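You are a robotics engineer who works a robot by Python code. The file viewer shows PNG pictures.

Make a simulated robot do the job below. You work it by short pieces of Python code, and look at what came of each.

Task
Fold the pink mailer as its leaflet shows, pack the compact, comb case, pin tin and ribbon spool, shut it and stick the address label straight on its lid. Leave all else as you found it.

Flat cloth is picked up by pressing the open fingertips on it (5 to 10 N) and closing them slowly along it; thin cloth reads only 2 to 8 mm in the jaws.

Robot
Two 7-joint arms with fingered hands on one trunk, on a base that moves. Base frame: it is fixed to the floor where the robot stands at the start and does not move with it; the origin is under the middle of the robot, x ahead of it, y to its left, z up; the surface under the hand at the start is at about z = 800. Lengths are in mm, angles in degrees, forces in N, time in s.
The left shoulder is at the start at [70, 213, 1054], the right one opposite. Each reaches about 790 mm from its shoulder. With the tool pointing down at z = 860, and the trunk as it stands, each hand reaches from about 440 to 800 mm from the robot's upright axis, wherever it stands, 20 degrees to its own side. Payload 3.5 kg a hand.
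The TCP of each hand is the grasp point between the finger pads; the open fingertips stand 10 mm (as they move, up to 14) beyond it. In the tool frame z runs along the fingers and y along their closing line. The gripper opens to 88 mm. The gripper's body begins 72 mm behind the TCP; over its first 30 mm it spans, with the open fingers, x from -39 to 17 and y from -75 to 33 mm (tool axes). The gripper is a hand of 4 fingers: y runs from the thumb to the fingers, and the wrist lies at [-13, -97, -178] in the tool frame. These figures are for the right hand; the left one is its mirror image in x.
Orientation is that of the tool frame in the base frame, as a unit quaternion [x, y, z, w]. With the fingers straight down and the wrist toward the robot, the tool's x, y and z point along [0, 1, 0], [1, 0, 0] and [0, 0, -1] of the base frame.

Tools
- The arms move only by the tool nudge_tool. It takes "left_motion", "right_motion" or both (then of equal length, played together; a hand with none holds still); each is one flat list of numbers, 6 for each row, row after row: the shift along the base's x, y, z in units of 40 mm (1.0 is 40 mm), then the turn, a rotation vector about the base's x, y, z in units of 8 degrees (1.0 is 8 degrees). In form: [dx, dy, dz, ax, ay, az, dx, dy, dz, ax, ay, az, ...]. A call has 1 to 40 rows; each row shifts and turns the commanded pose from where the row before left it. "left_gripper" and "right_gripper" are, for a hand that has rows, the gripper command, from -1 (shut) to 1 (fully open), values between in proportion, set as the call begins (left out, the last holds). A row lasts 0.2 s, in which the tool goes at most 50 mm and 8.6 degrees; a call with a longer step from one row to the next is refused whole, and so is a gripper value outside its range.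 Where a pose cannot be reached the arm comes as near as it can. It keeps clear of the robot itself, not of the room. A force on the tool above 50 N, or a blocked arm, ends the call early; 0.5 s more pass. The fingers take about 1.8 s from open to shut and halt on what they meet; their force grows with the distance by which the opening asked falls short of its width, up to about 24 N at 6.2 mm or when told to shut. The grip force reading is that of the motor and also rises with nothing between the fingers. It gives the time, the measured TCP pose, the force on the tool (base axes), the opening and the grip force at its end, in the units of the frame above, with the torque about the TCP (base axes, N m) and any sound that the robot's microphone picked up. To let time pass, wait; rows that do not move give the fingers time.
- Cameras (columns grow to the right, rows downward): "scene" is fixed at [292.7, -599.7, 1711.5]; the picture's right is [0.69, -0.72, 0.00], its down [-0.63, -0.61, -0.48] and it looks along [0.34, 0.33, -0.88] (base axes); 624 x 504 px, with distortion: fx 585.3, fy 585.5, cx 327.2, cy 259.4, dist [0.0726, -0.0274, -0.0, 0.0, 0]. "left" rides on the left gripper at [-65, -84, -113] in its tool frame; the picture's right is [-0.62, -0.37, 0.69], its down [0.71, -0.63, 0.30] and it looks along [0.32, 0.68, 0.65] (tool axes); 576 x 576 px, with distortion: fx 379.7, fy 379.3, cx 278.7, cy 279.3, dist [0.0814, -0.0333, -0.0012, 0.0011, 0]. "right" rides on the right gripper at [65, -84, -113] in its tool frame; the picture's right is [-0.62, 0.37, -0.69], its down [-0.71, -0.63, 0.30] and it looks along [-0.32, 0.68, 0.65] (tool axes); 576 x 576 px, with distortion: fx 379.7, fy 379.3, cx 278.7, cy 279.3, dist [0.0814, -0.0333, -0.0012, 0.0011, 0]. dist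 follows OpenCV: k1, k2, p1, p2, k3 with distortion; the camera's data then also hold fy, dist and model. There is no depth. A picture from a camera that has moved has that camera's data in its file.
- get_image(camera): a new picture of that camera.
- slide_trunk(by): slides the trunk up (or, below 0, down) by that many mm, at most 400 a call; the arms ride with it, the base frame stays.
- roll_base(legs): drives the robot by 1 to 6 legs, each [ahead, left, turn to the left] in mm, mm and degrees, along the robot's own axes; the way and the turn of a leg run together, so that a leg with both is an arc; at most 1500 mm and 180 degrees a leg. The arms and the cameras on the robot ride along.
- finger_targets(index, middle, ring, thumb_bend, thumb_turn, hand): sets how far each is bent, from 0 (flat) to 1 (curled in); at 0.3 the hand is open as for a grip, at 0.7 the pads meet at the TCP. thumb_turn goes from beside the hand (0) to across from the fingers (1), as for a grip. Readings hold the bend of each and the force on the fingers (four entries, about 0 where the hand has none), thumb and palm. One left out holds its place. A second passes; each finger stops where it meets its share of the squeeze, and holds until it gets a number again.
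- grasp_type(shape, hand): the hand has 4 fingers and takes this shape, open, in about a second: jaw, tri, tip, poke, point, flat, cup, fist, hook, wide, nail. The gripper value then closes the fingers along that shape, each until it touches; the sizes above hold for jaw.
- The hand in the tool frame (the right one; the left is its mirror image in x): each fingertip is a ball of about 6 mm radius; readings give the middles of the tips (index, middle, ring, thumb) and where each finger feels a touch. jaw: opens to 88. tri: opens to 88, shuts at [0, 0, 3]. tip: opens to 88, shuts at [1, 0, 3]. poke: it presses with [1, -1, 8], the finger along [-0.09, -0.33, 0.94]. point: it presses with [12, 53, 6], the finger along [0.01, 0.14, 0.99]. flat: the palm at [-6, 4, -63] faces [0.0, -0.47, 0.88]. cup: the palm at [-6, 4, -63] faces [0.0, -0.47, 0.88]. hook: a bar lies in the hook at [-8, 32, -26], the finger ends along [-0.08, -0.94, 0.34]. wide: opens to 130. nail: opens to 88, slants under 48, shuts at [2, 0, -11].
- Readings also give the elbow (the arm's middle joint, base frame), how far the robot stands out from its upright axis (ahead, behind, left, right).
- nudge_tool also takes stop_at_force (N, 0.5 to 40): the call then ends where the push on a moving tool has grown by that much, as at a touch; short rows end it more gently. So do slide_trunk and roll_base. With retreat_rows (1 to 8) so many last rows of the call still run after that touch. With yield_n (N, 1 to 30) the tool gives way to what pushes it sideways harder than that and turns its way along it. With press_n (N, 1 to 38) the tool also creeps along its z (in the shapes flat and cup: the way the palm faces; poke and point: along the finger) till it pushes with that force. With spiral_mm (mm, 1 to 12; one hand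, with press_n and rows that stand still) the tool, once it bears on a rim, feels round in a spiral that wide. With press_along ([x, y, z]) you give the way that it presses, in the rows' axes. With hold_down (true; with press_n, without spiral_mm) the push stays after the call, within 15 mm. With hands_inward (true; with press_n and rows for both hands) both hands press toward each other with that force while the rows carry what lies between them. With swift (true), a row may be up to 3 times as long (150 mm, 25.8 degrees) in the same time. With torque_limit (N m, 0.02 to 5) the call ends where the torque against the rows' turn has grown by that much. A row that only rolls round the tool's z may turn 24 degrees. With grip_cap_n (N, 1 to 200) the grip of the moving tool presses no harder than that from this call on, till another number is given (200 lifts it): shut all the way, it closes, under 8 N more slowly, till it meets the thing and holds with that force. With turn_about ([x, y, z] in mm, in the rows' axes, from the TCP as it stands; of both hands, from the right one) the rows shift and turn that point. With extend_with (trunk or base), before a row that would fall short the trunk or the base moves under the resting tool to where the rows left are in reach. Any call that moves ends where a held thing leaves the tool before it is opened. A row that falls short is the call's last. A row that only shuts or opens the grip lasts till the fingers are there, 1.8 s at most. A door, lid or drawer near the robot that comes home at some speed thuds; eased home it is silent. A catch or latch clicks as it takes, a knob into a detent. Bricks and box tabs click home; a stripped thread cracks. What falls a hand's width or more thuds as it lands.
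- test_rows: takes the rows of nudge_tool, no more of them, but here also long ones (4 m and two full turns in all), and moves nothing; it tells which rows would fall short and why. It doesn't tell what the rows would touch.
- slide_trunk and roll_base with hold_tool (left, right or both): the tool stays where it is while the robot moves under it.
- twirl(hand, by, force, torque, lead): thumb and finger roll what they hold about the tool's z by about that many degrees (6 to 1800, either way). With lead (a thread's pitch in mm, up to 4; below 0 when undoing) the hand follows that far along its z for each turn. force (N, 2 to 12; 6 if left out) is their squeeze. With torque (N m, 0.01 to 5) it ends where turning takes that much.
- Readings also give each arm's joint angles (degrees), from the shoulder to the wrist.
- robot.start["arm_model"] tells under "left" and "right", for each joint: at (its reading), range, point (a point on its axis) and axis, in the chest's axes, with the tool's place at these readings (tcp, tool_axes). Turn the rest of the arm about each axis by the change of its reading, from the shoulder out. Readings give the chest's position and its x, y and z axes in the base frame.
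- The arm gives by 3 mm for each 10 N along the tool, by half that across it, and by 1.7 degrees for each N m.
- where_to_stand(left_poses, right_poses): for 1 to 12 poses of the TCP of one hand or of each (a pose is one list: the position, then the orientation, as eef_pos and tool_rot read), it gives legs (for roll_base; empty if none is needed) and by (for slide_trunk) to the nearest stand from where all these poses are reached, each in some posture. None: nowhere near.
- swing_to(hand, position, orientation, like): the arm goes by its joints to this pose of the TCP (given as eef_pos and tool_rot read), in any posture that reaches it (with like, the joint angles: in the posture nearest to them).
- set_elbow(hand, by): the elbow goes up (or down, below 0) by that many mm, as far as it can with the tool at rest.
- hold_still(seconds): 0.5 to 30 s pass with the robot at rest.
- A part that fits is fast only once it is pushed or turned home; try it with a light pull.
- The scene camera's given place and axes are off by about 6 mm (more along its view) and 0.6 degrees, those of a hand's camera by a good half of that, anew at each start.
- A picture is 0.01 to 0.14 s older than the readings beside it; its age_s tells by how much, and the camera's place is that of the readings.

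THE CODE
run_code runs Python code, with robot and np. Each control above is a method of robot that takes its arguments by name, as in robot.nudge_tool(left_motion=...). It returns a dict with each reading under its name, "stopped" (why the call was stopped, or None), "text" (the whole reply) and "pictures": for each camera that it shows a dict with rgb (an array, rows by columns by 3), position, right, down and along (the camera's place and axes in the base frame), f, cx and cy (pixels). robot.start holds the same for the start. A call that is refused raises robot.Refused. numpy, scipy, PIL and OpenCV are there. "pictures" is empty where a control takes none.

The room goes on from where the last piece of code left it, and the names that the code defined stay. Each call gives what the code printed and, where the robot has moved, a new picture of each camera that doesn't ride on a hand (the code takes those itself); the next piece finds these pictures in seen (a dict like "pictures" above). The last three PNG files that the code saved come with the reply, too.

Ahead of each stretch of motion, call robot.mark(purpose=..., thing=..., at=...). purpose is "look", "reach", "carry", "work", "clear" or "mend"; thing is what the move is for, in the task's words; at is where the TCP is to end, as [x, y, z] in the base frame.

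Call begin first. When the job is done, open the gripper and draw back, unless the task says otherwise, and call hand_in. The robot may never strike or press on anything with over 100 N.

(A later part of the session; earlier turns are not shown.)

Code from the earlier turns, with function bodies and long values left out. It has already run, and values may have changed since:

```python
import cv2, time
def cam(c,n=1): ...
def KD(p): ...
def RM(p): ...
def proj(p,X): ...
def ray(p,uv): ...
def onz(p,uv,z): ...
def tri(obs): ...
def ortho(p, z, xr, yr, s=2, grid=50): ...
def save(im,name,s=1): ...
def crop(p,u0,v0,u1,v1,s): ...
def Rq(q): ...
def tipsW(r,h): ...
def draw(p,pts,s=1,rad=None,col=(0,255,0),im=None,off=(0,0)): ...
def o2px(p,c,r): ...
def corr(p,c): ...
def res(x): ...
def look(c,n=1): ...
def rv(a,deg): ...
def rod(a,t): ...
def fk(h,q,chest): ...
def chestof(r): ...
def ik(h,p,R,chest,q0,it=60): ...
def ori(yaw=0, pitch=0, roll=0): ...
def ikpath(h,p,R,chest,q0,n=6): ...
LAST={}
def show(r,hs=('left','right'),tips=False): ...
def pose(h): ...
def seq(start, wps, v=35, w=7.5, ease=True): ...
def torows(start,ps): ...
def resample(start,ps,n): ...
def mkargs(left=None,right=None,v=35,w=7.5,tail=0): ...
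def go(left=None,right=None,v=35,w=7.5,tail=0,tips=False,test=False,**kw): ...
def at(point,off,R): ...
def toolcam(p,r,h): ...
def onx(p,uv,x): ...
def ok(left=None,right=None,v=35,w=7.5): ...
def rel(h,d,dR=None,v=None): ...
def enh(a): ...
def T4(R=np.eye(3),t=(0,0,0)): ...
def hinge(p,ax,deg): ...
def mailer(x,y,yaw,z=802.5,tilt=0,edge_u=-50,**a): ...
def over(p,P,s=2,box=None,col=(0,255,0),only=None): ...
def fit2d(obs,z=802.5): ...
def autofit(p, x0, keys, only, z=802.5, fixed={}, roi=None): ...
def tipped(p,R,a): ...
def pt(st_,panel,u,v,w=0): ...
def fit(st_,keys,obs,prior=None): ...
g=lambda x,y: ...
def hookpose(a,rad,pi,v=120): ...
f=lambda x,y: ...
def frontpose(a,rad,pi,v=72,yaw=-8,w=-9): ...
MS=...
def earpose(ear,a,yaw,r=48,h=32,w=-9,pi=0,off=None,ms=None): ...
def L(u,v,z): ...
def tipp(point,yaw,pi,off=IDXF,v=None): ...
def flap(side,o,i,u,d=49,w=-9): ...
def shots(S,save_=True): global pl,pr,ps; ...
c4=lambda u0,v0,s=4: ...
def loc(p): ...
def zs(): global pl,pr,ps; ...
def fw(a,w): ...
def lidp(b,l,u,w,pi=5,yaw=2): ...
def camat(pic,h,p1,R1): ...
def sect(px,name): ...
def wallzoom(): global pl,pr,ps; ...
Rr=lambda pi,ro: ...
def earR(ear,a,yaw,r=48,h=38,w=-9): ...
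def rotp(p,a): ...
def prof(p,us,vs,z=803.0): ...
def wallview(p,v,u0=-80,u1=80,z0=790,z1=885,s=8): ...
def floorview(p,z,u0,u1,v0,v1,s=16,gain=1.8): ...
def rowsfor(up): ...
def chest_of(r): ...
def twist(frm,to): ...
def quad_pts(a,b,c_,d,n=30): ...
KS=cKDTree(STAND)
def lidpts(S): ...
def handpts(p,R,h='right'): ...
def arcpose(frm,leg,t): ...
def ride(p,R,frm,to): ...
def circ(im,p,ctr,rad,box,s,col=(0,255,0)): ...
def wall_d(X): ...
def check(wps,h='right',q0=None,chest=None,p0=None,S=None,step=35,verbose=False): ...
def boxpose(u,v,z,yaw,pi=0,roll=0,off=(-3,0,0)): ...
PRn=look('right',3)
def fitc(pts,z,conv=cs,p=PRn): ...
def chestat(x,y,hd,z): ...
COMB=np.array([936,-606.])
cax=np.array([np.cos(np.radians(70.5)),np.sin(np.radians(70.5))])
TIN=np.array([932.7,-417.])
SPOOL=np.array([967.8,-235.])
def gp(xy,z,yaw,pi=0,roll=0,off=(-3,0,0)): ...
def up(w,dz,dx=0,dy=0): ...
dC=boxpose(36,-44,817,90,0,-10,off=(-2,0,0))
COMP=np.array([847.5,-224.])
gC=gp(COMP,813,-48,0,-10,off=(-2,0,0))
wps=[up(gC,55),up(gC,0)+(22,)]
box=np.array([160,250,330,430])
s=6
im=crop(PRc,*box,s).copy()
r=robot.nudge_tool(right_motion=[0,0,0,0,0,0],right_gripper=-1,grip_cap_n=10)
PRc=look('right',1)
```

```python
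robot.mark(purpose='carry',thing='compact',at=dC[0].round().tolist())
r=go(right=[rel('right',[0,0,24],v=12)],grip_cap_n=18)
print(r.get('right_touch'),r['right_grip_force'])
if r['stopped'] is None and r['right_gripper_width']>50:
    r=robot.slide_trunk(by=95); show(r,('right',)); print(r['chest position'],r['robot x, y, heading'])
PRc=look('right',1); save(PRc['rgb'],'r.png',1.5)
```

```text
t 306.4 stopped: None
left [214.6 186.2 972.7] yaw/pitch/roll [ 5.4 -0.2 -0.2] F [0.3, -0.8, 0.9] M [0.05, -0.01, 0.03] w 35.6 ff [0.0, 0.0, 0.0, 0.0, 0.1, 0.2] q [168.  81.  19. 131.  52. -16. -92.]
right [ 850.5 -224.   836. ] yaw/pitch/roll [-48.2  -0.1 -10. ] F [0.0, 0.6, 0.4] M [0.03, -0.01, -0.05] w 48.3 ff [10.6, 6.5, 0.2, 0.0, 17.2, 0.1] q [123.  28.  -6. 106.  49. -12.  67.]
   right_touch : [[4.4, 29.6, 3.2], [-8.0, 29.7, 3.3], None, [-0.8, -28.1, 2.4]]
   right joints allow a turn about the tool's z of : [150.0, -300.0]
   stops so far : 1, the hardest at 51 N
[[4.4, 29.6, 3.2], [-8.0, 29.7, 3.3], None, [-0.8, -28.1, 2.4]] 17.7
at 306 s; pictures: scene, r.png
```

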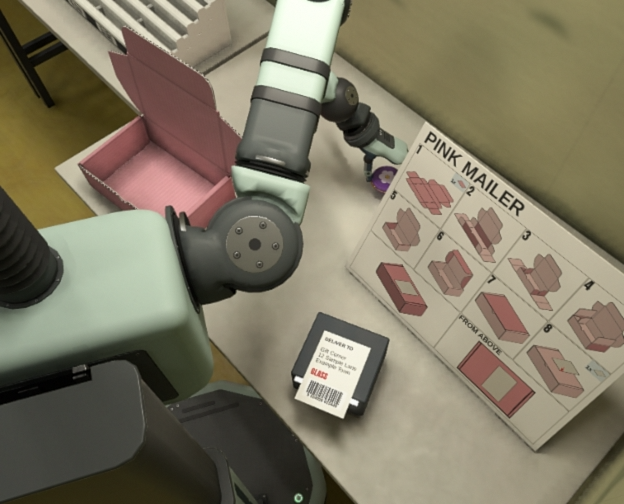

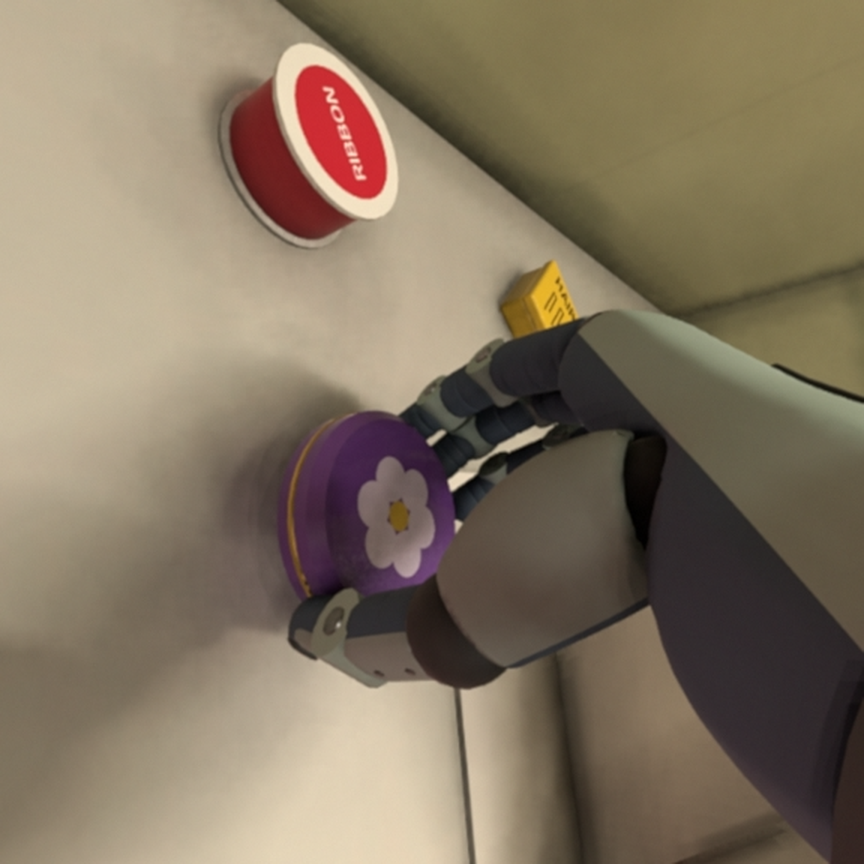

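```python
r=robot.slide_trunk(by=92); show(r,('right',)); print(r['chest position'],r['robot x, y, heading'])
if r['stopped'] is None:
    leg=twist(np.array(r['robot x, y, heading']),(312,-432,60)); print(leg)
    r=robot.roll_base(legs=[leg],hold_tool='right'); show(r); print(r['chest position'],r['robot x, y, heading'],r['right_elbow'])
PRc=look('right',1); PLc=look('left',2); save(PRc['rgb'],'r.png',1.5); save(over(PLc,mailer(**MS)[0],2),'l.png')
```

```text
t 308.0 stopped: None
right [ 850.2 -223.   926.6] yaw/pitch/roll [-48.2  -0.1 -10. ] F [0.1, 0.9, 0.0] M [0.02, 0.0, -0.01] w 48.2 ff [10.7, 6.6, 0.1, 0.0, 17.2, 0.0] q [123.  28.  -6. 106.  50. -12.  67.]
   right_touch : [[4.0, 30.3, 2.7], [-7.5, 29.6, 1.9], None, [0.2, -28.0, 2.6]]
   stops so far : 1, the hardest at 51 N
[258.5, -268.6, 1245.8] [255.8, -273.5, 60.1]
[-109.3, -127.8, -0.1]
t 311.9 stopped: None
left [ 270.5   29.1 1064.2] yaw/pitch/roll [ 5.4 -0.3 -0.2] F [0.0, -0.8, 0.8] M [0.01, -0.02, -0.02] w 35.6 ff [0.1, 0.0, 0.0, 0.0, 0.0, 0.0] q [169.  81.  18. 131.  52. -16. -92.]
right [ 848.4 -222.2  927. ] yaw/pitch/roll [-48.3   0.   -9.9] F [0.1, -0.5, -0.4] M [0.01, -0.03, 0.01] w 48.1 ff [10.6, 6.5, 0.1, 0.1, 17.2, 0.0] q [113.   9.   9.  87.  56. -33.  73.]
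   right_touch : [[4.2, 30.3, 3.0], [-8.0, 28.3, 2.8], None, [-0.7, -28.2, 3.0]]
   stops so far : 1, the hardest at 51 N
[314.7, -425.6, 1246.2] [313.8, -429.2, 60.3] [709.4, -250.2, 1336.9]
at 312 s; pictures: scene, r.png, l.png
```

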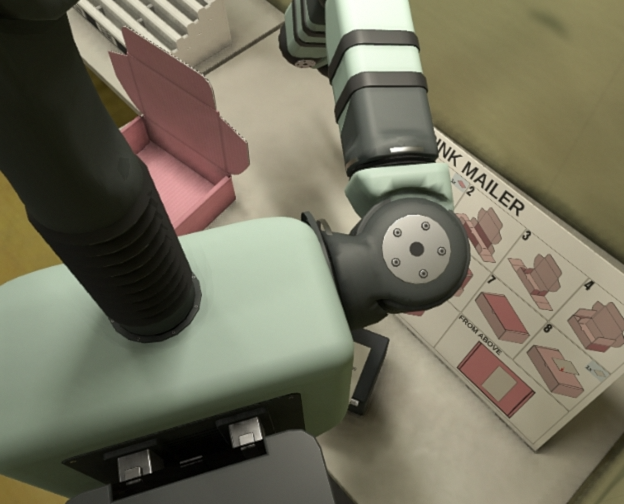

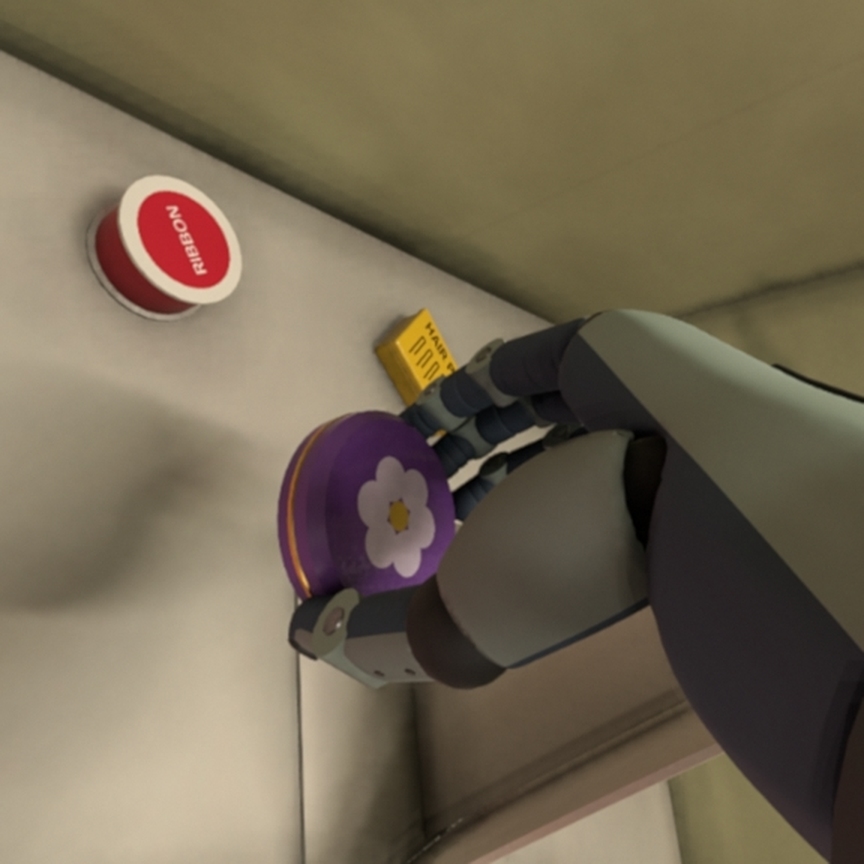

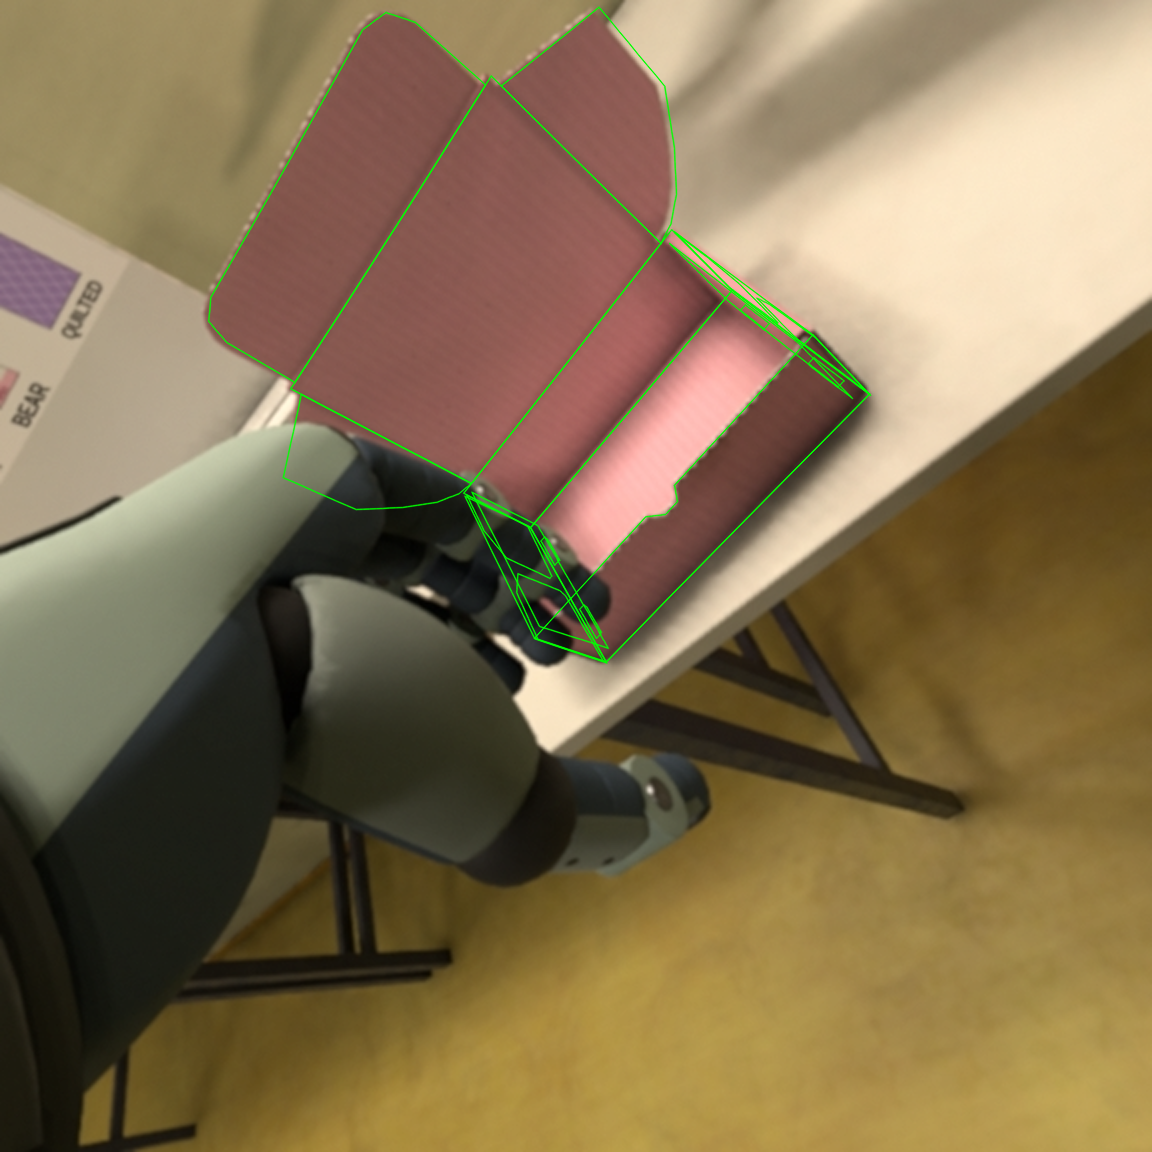

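```python
dC=boxpose(35,-44,816.5,90,0,-10,off=(-2,0,0))
carry=[(np.array([765,-205,925.]),ori(-10,0,-10)),(np.array([670,-192,920.]),ori(30,0,-10)),(np.array([580,-140,912.]),ori(62,0,-10)),(np.array([562,-35,903.]),ori(90,0,-10)),up(dC,68,-4,0),dC+(20,)]
check(carry)
print(ok(right=carry,v=45,w=8.3))
```

```text
0 [ 765. -205.  925.] stand hand/arm [ 55. 125.] lid hand/arm [ 41. 102.] wall 160.0 ikerr 0 q [120.  -1.  16. 113.  52.  -6.  70.] elbow [ 654. -231. 1369.]
1 [ 670. -192.  920.] stand hand/arm [ 67. 161.] lid hand/arm [ 29. 107.] wall 240.0 ikerr 0 q [121. -15.  24. 131.  51.  19.  64.] elbow [ 583. -209. 1371.]
2 [ 580. -140.  912.] stand hand/arm [122. 208.] lid hand/arm [ 28. 154.] wall 253.0 ikerr 0 q [120. -22.  33. 129.  52.  31.  45.] elbow [ 547. -200. 1361.]
3 [562. -35. 903.] stand hand/arm [194. 243.] lid hand/arm [ 22. 105.] wall 253.0 ikerr 0 q [118. -13.  26. 111.  21.  31. -11.] elbow [ 595. -205. 1358.]
4 [582.  29. 884.] stand hand/arm [256. 258.] lid hand/arm [20. 47.] wall 253.0 ikerr 0 q [111. -12.  21.  93.  11.  20. -24.] elbow [ 607. -197. 1324.]
5 [586.  29. 816.] stand hand/arm [240. 234.] lid hand/arm [12. 28.] wall 253.0 ikerr 0 q [ 99. -13.  17.  83.   9.  23. -27.] elbow [ 608. -187. 1262.]
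True
at 312 s; pictures: scene
```

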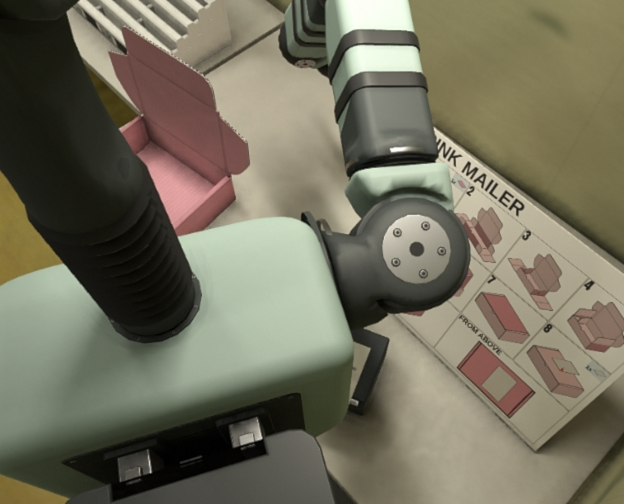

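```python
carry[4]=up(dC,78,-4,0)
r=go(right=carry,v=45,w=8.3,tail=1,tips=True); print(r['right_elbow'])
PRc=look('right',1); PLc=look('left',1); P_=mailer(**MS)[0]; save(over(PRc,P_,1.5),'r.png'); save(over(PLc,P_,1.5),'l.png')
```

```text
t 318.1 stopped: None
left [ 270.2   29.3 1064.2] yaw/pitch/roll [ 5.4 -0.3 -0.2] F [0.2, -0.7, -0.5] M [-0.02, 0.0, 0.0] w 35.6 ff [0.1, 0.0, 0.1, 0.0, 0.0, 0.0] q [169.  81.  18. 131.  52. -16. -92.]
   bend [0.54, 0.54, 0.54, 0.53, 1.0] tips [[-5.1, 24.0, 4.8], [8.4, 22.9, 3.4], [22.8, 24.5, 0.2], [0.5, -24.8, 1.9]] 
   W [[294.6, 26.5, 1059.3], [292.2, 39.8, 1060.7], [292.4, 54.3, 1063.8], [245.5, 27.4, 1062.4]]
right [587.6  27.9 817.2] yaw/pitch/roll [ 95.   -0.4 -10. ] F [0.4, -0.8, 0.3] M [0.03, -0.04, 0.02] w 47.8 ff [10.8, 6.6, 0.2, 0.1, 17.2, 0.0] q [ 96.  -6.  26.  84.  14.  24. -36.]
   bend [0.46, 0.47, 0.52, 0.51, 1.0] tips [[4.9, 33.6, 3.5], [-8.7, 32.0, 3.2], [-22.9, 26.1, 0.9], [-0.7, -30.9, 2.7]] 
   W [[580.5, 61.0, 812.7], [594.0, 60.6, 815.3], [608.0, 55.9, 820.1], [591.4, -2.8, 814.9]]
   right_touch : [[3.5, 30.0, 3.0], [-8.2, 29.2, 2.8], None, [-0.3, -27.8, 3.3]]
   right joints allow a turn about the tool's z of : [70.0, -90.0]
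   stops so far : 1, the hardest at 51 N
[638.3, -198.0, 1256.2]
at 318 s; pictures: scene, r.png, l.png
```

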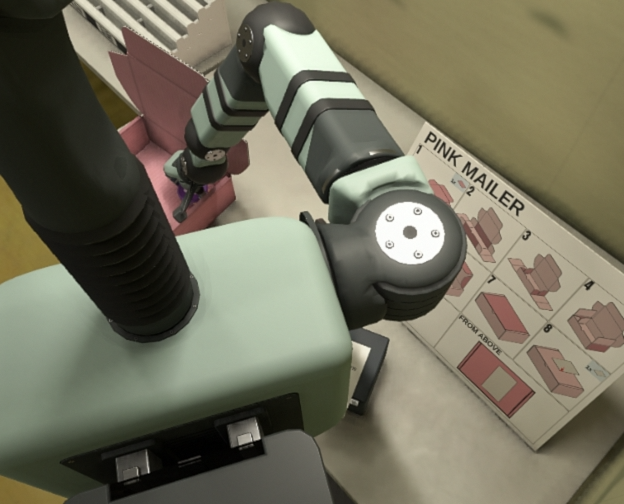

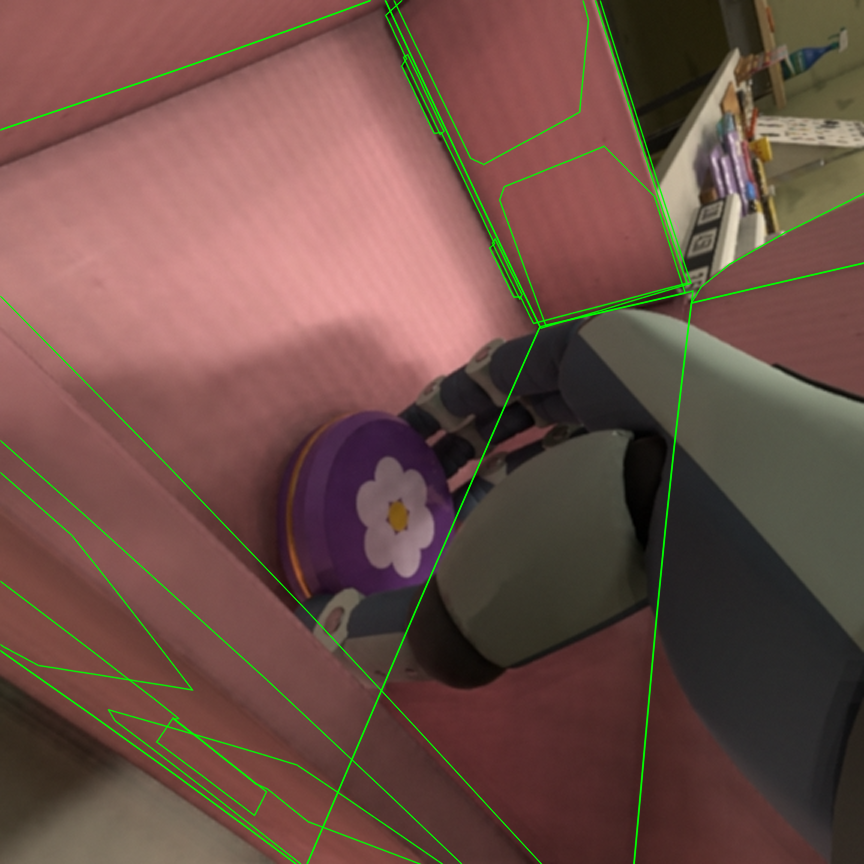

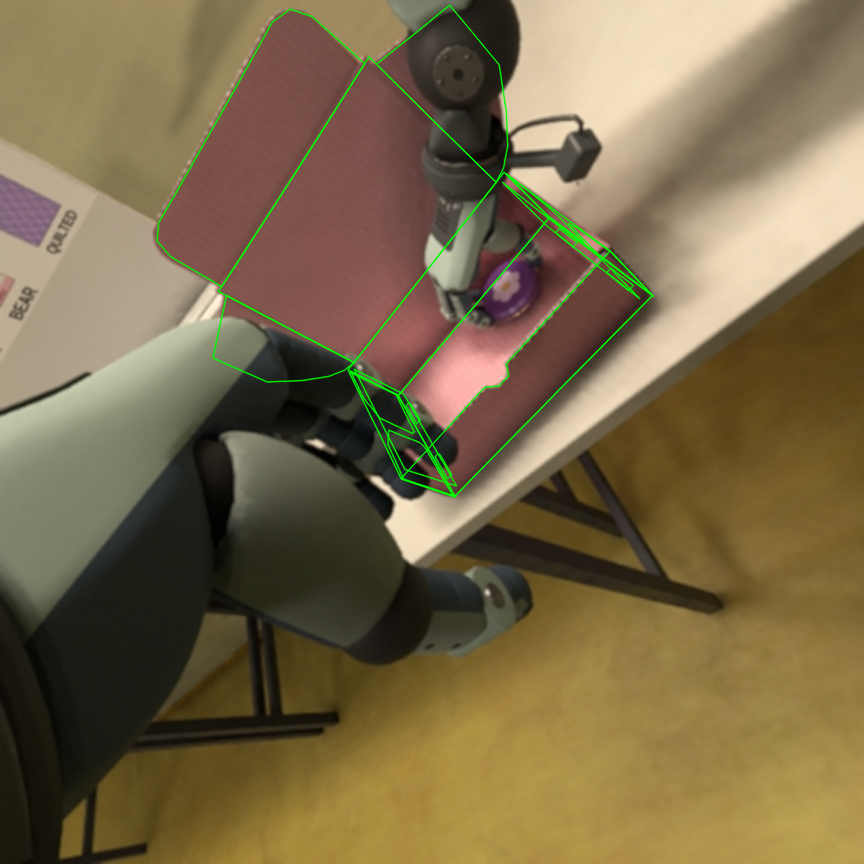

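```python
ch=chest_of(LAST)
def clr(w,q0,h='right',ch=ch):
    q,ep,er,pts=ikpath(h,w[0],w[1],ch,q0)
    X,rr=handpts(w[0],w[1],h); A=np.vstack([np.linspace(pts[1],pts[3],10),np.linspace(pts[3],pts[5],12)]); ra=np.r_[np.full(10,58.),np.linspace(58,44,12)]
    return np.array([(KS.query(X)[0]-rr).min(),(KS.query(A)[0]-ra).min(),(wall_d(X)-rr).min(),(wall_d(A)-ra).min()]).round(),q
q0=np.array([126,58,-26,100,33,14,30.])
for yaw in (-20,-28,-36):
  for pi_ in (-4,-8):
    for ro in (-8,-14):
        print(yaw,pi_,ro,[clr(gp(COMB+d*cax,812,yaw,pi_,ro),q0)[0].tolist() for d in (10,25)])
print('tin')
for yaw in (-53,-40):
  for ro in (0,-8):
    print(yaw,ro,clr(gp(TIN,813,yaw,-3,ro),q0)[0])
print('spool')
for yaw in (-50,-30,-10):
  for ro in (0,-8):
    print(yaw,ro,clr(gp(SPOOL,815,yaw,0,ro),np.array([113,9,9,87,56,-33,73.]))[0])
```

```text
-20 -4 -8 [[16.0, 5.0, 29.0, 115.0], [20.0, 8.0, 25.0, 111.0]]
-20 -4 -14 [[21.0, 8.0, 28.0, 109.0], [25.0, 11.0, 24.0, 105.0]]
-20 -8 -8 [[30.0, 15.0, 28.0, 103.0], [34.0, 18.0, 23.0, 98.0]]
-20 -8 -14 [[35.0, 18.0, 27.0, 97.0], [39.0, 21.0, 23.0, 92.0]]
-28 -4 -8 [[22.0, 9.0, 30.0, 109.0], [26.0, 12.0, 25.0, 104.0]]
-28 -4 -14 [[30.0, 15.0, 29.0, 100.0], [33.0, 17.0, 24.0, 96.0]]
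-28 -8 -8 [[35.0, 19.0, 29.0, 97.0], [39.0, 22.0, 24.0, 92.0]]
-28 -8 -14 [[43.0, 24.0, 28.0, 88.0], [47.0, 27.0, 24.0, 84.0]]
-36 -4 -8 [[30.0, 14.0, 32.0, 101.0], [34.0, 17.0, 27.0, 96.0]]
-36 -4 -14 [[39.0, 21.0, 30.0, 90.0], [43.0, 23.0, 26.0, 86.0]]
-36 -8 -8 [[42.0, 23.0, 31.0, 90.0], [46.0, 26.0, 26.0, 85.0]]
-36 -8 -14 [[52.0, 30.0, 30.0, 79.0], [56.0, 32.0, 25.0, 74.0]]
tin
-53 0 [ 21.  -5.  54. 116.]
-53 -8 [46.  5. 51. 96.]
-40 0 [  2. -13.  48. 128.]
-40 -8 [ 26.  -4.  46. 112.]
spool
-50 0 [118.  38.  24.  97.]
-50 -8 [120.  34.  22.  78.]
-30 0 [ 87.  29.  16. 115.]
-30 -8 [110.  40.  16. 103.]
-10 0 [ 59.   9.  14. 122.]
-10 -8 [ 79.  26.  14. 118.]
at 318 s; pictures: none, as the robot has not moved
```

```python
robot.mark(purpose='clear',thing='compact',at=[584,29,895])
r=robot.nudge_tool(right_motion=[0,0,0,0,0,0],right_gripper=0.56); show(r,('right',),tips=True)
gK=gp(COMB+20*cax,812.5,-34,-6,-13)
out=[up(dC,80,-3,0),(np.array([562,-35,915.]),ori(88,0,-10)),(np.array([585,-140,930.]),ori(60,0,-10)),(np.array([690,-195,950.]),ori(22,0,-10)),(np.array([810,-205,975.]),ori(-18,-3,-12)),(np.array([915,-260,985.]),ori(-40,-6,-13))]
check(out+[(np.array([938,-400,980.]),gK[1]),up(gK,135,-3,25),up(gK,60),gK])
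print(ok(right=out+[(np.array([938,-400,980.]),gK[1])],v=45,w=8.3))
PLc=look('left',1); save(over(PLc,P_,1.5),'l.png')
```

```text
t 319.5 stopped: None
right [587.4  27.7 817.5] yaw/pitch/roll [ 95.   -0.4 -10. ] F [0.1, -0.9, -0.3] M [0.0, -0.02, 0.01] w 70.6 ff [0.0, 0.1, 0.0, 0.0, 0.1, 0.0] q [ 96.  -6.  26.  84.  14.  24. -36.]
   bend [0.38, 0.38, 0.39, 0.38, 0.98] tips [[4.7, 40.6, 3.3], [-10.5, 40.8, 2.2], [-22.6, 40.9, 0.9], [-0.2, -42.2, 2.3]] 
   W [[579.9, 67.8, 813.1], [594.6, 69.3, 816.8], [606.2, 70.4, 820.2], [591.6, -14.3, 815.6]]
   left_mean force : [-0.08, -0.13, 0.03]
   right_mean force : [-0.24, 0.06, -0.18]
   right joints allow a turn about the tool's z of : [70.0, -90.0]
   stops so far : 1, the hardest at 51 N
0 [583.  29. 896.] stand hand/arm [249. 224.] lid hand/arm [13. 32.] wall 253.0 ikerr 0 q [109.  -4.  31.  94.  19.  21. -32.] elbow [ 643. -208. 1321.]
1 [562. -35. 915.] stand hand/arm [250. 249.] lid hand/arm [31. 81.] wall 253.0 ikerr 0 q [115.  -4.  36. 111.  32.  31. -14.] elbow [ 636. -215. 1349.]
2 [ 585. -140.  930.] stand hand/arm [186. 250.] lid hand/arm [ 18. 129.] wall 253.0 ikerr 0 q [117. -11.  42. 130.  64.  31.  42.] elbow [ 599. -207. 1358.]
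3 [ 690. -195.  950.] stand hand/arm [ 89. 199.] lid hand/arm [ 23. 155.] wall 253.0 ikerr 0 q [121.   2.  35. 130.  67.  14.  61.] elbow [ 658. -239. 1378.]
4 [ 810. -205.  975.] stand hand/arm [ 63. 147.] lid hand/arm [ 62. 137.] wall 173.0 ikerr 0 q [122.  16.  26. 104.  69. -13.  53.] elbow [ 720. -285. 1378.]
5 [ 915. -260.  985.] stand hand/arm [ 56. 116.] lid hand/arm [145. 168.] wall 70.0 ikerr 0 q [120.  26.  15.  82.  69. -26.  43.] elbow [ 761. -322. 1358.]
6 [ 938. -400.  980.] stand hand/arm [54. 78.] lid hand/arm [275. 277.] wall 40.0 ikerr 0 q [139.  46.  -0. 103.  65.  -5.  34.] elbow [ 794. -443. 1382.]
7 [ 941. -560.  947.] stand hand/arm [64. 67.] lid hand/arm [343. 364.] wall 31.0 ikerr 0 q [166.  59. -40. 108.  53.  10.  18.] elbow [ 786. -557. 1374.]
8 [ 944. -585.  872.] stand hand/arm [46. 39.] lid hand/arm [430. 424.] wall 27.0 ikerr 0 q [159.  71. -38.  99.  49.  18.  14.] elbow [ 804. -573. 1311.]
9 [ 944. -585.  812.] stand hand/arm [44. 14.] lid hand/arm [441. 424.] wall 27.0 ikerr 0 q [154.  87. -25.  89.  54.  26.   4.] elbow [ 800. -598. 1238.]
True
at 320 s; pictures: scene, l.png
```

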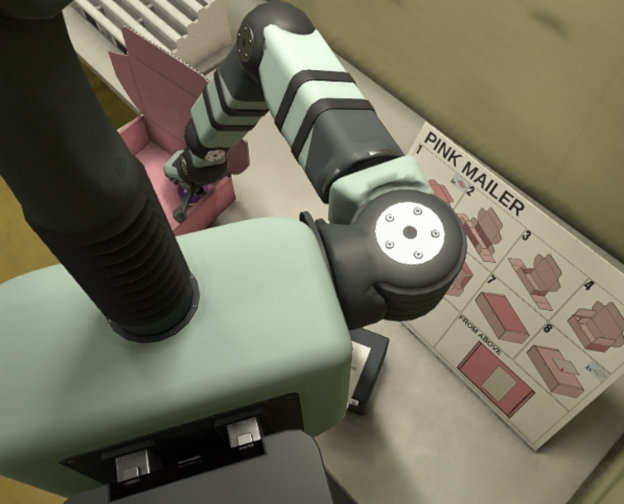

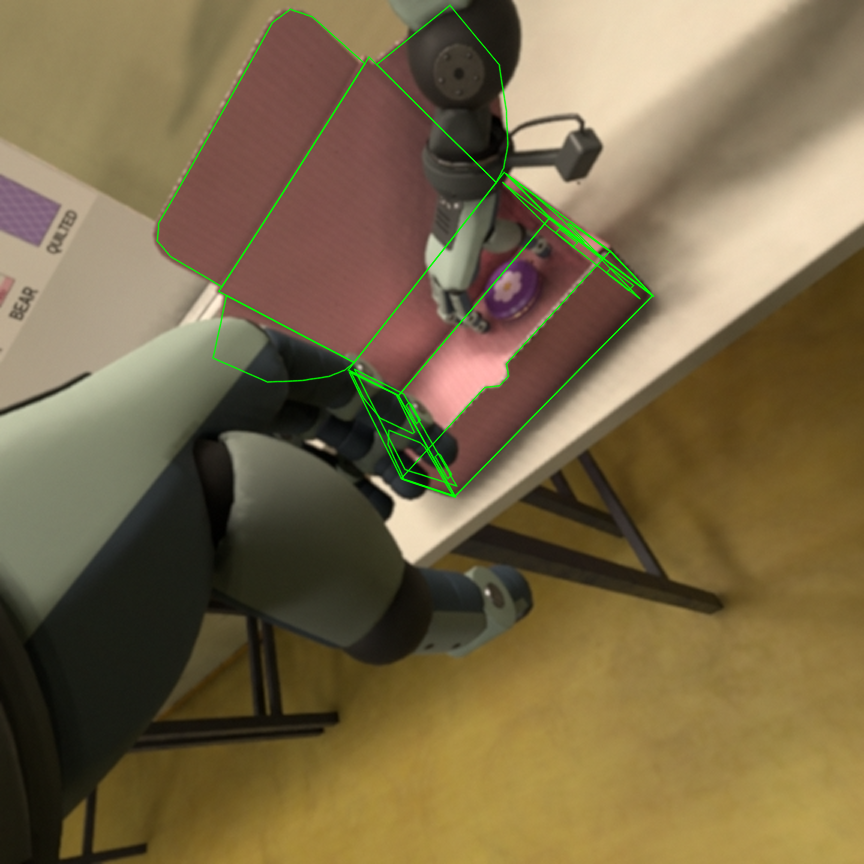

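```python
def rect(c,hd,l,w,z):
    a=np.array([np.cos(np.radians(hd)),np.sin(np.radians(hd))]); b=np.array([-a[1],a[0]])
    return np.array([[*(c+sx*l/2*a+sy*w/2*b),z] for sx,sy in ((1,1),(1,-1),(-1,-1),(-1,1))])
PRc=look('right',1); ims=[]
for p1 in ([938,-400,980.],[940,-490,965.],[941,-560,947.]):
    c=camat(PRc,'right',np.array(p1),gK[1]); im=PRn['rgb'].copy()
    for q,col in ((rect(COMB,70.5,132,38,816),(0,255,255)),(rect(TIN,37,74,46,818),(255,255,0))):
        cv2.polylines(im,[proj(c,q).round().astype(np.int32)],True,col,2)
    ims.append(im)
save(np.hstack(ims),'a.png')
```

```text
code177:9: RuntimeWarning: invalid value encountered in cast
  cv2.polylines(im,[proj(c,q).round().astype(np.int32)],True,col,2)
at 320 s; pictures: a.png
```

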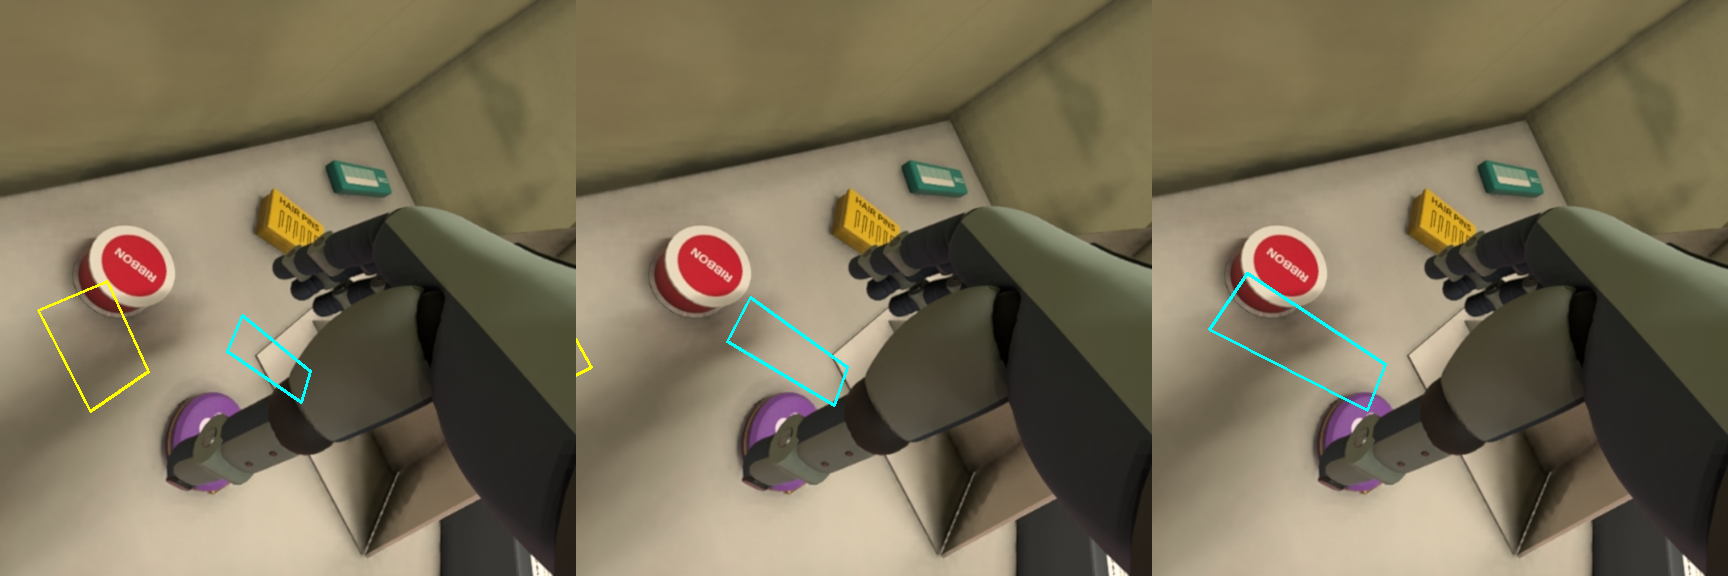

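```python
robot.mark(purpose='reach',thing='comb case',at=gK[0].round().tolist())
r=go(right=out+[(np.array([938,-420,978.]),gK[1])],v=45,w=8.3); print(r['right_elbow'])
PR_k1=look('right',3); im=cv2.resize(PR_k1['rgb'],None,fx=2,fy=2,interpolation=cv2.INTER_CUBIC)
for q,col in ((rect(COMB,70.5,132,38,816),(0,255,255)),(rect(TIN,37,74,46,818),(255,0,0))):
    cv2.polylines(im,[((proj(PR_k1,q)+.5)*2).round().astype(np.int32)],True,col,1)
save(im,'r.png')
check([up(gK,135,-3,25),up(gK,60),gK])
```

```text
t 325.1 stopped: None
left [ 272.2   29.4 1064.7] yaw/pitch/roll [ 5.4 -0.3 -0.2] F [0.2, 0.3, -0.1] M [0.0, 0.02, -0.02] w 35.6 ff [0.0, 0.0, 0.0, 0.0, 0.0, 0.0] q [168.  81.  18. 131.  52. -16. -92.]
right [ 938.4 -420.5  978.2] yaw/pitch/roll [-34.1  -5.8 -13.1] F [1.2, 0.3, -0.2] M [0.01, -0.02, 0.02] w 70.0 ff [0.0, 0.0, 0.1, 0.0, 0.0, 0.0] q [142.  49.  -3. 105.  66.  -2.  33.]
   right joints allow a turn about the tool's z of : [190.0, -270.0]
   stops so far : 1, the hardest at 51 N
[798.4, -466.2, 1382.0]
0 [ 941. -560.  947.] stand hand/arm [64. 67.] lid hand/arm [352. 374.] wall 31.0 ikerr 0 q [167.  59. -39. 109.  54.  11.  19.] elbow [ 788. -561. 1373.]
1 [ 944. -585.  872.] stand hand/arm [46. 39.] lid hand/arm [430. 424.] wall 27.0 ikerr 0 q [160.  72. -38. 100.  50.  18.  14.] elbow [ 805. -575. 1310.]
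2 [ 944. -585.  812.] stand hand/arm [44. 15.] lid hand/arm [441. 424.] wall 27.0 ikerr 0 q [155.  87. -27.  90.  54.  27.   5.] elbow [ 803. -600. 1239.]
at 325 s; pictures: scene, r.png
```

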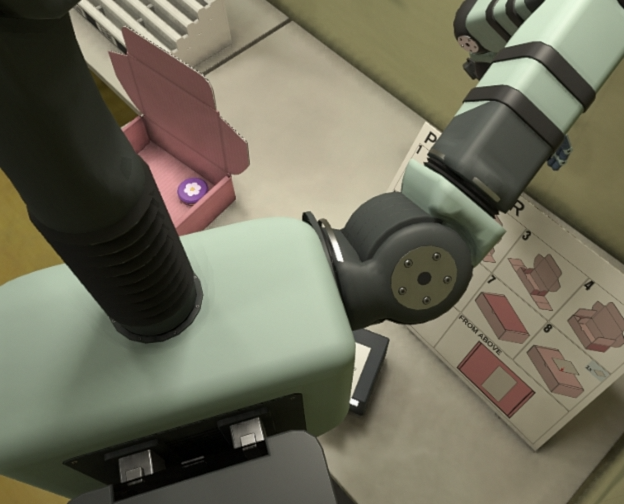

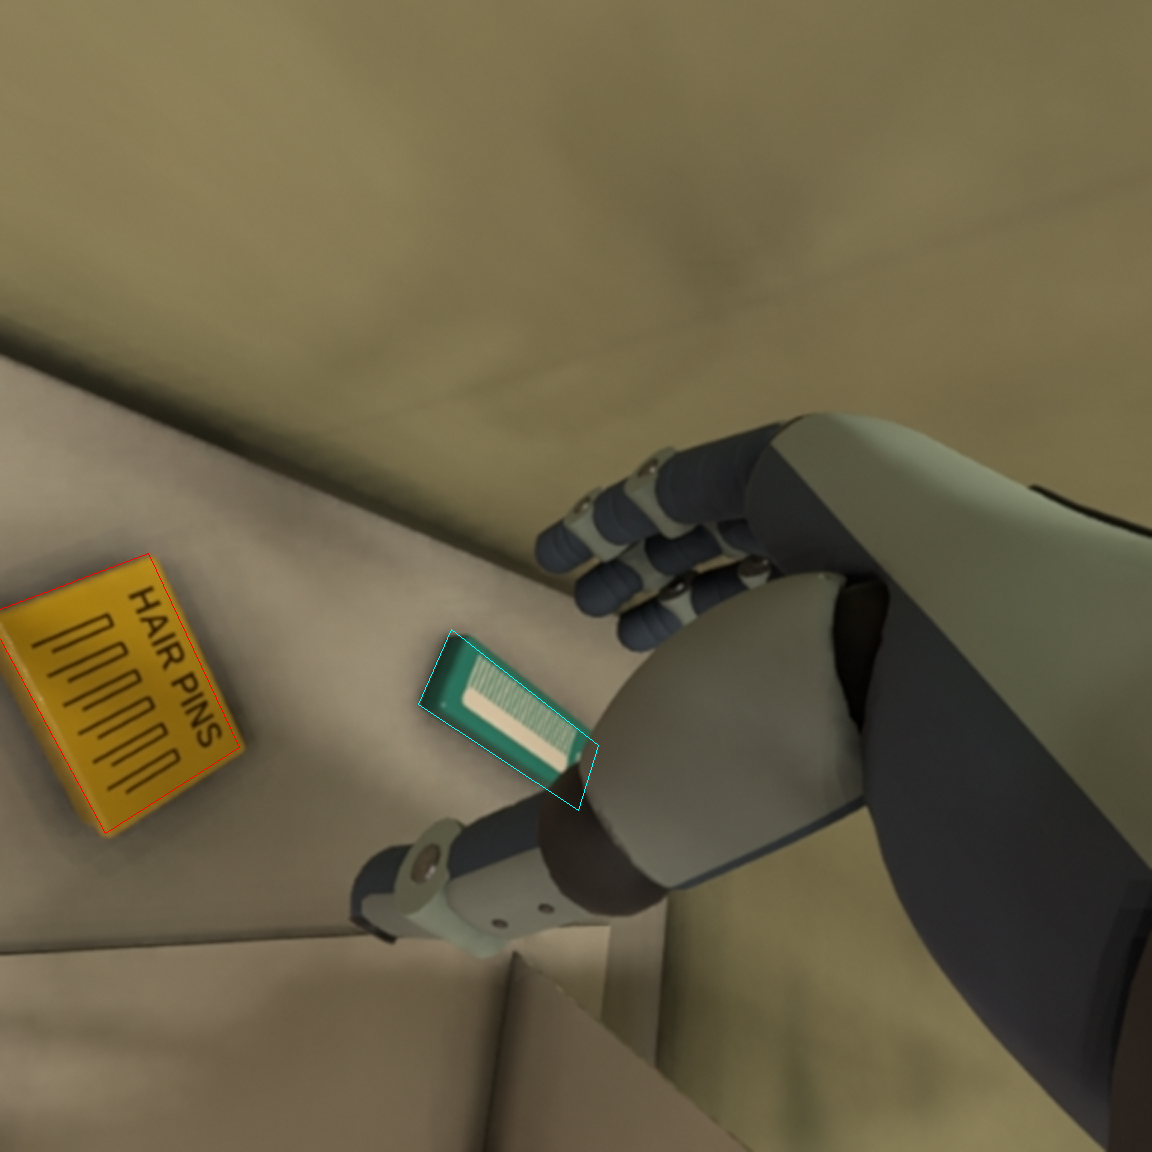

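```python
save(crop(PR_k1,190,295,320,425,9),'a.png')
im=cv2.resize(PR_k1['rgb'],None,fx=2,fy=2,interpolation=cv2.INTER_CUBIC)
uv=proj(PR_k1,KS.data); m=np.isfinite(uv).all(1)&(np.abs(uv-288)<290).all(1)
for u in ((uv[m]+.5)*2).astype(int): cv2.circle(im,tuple(int(x) for x in u),1,(255,0,0),-1)
save(im,'b.png')
PS=look('scene',2); im=cv2.resize(PS['rgb'],None,fx=2,fy=2,interpolation=cv2.INTER_CUBIC)
uv=proj(PS,KS.data[KS.data[:,2]>1055])
for u in ((uv+.5)*2).astype(int): cv2.circle(im,tuple(int(x) for x in u),1,(255,0,0),-1)
q=np.array(LAST['right_joint angles']); pts=fk('right',q,chest_of(LAST))[2]
save(im,'c.png')
print([type(x) for x in fk('right',q,chest_of(LAST))])
```

```text
[<class 'numpy.ndarray'>, <class 'numpy.ndarray'>, <class 'numpy.ndarray'>, <class 'numpy.ndarray'>]
at 325 s; pictures: a.png, b.png, c.png
```

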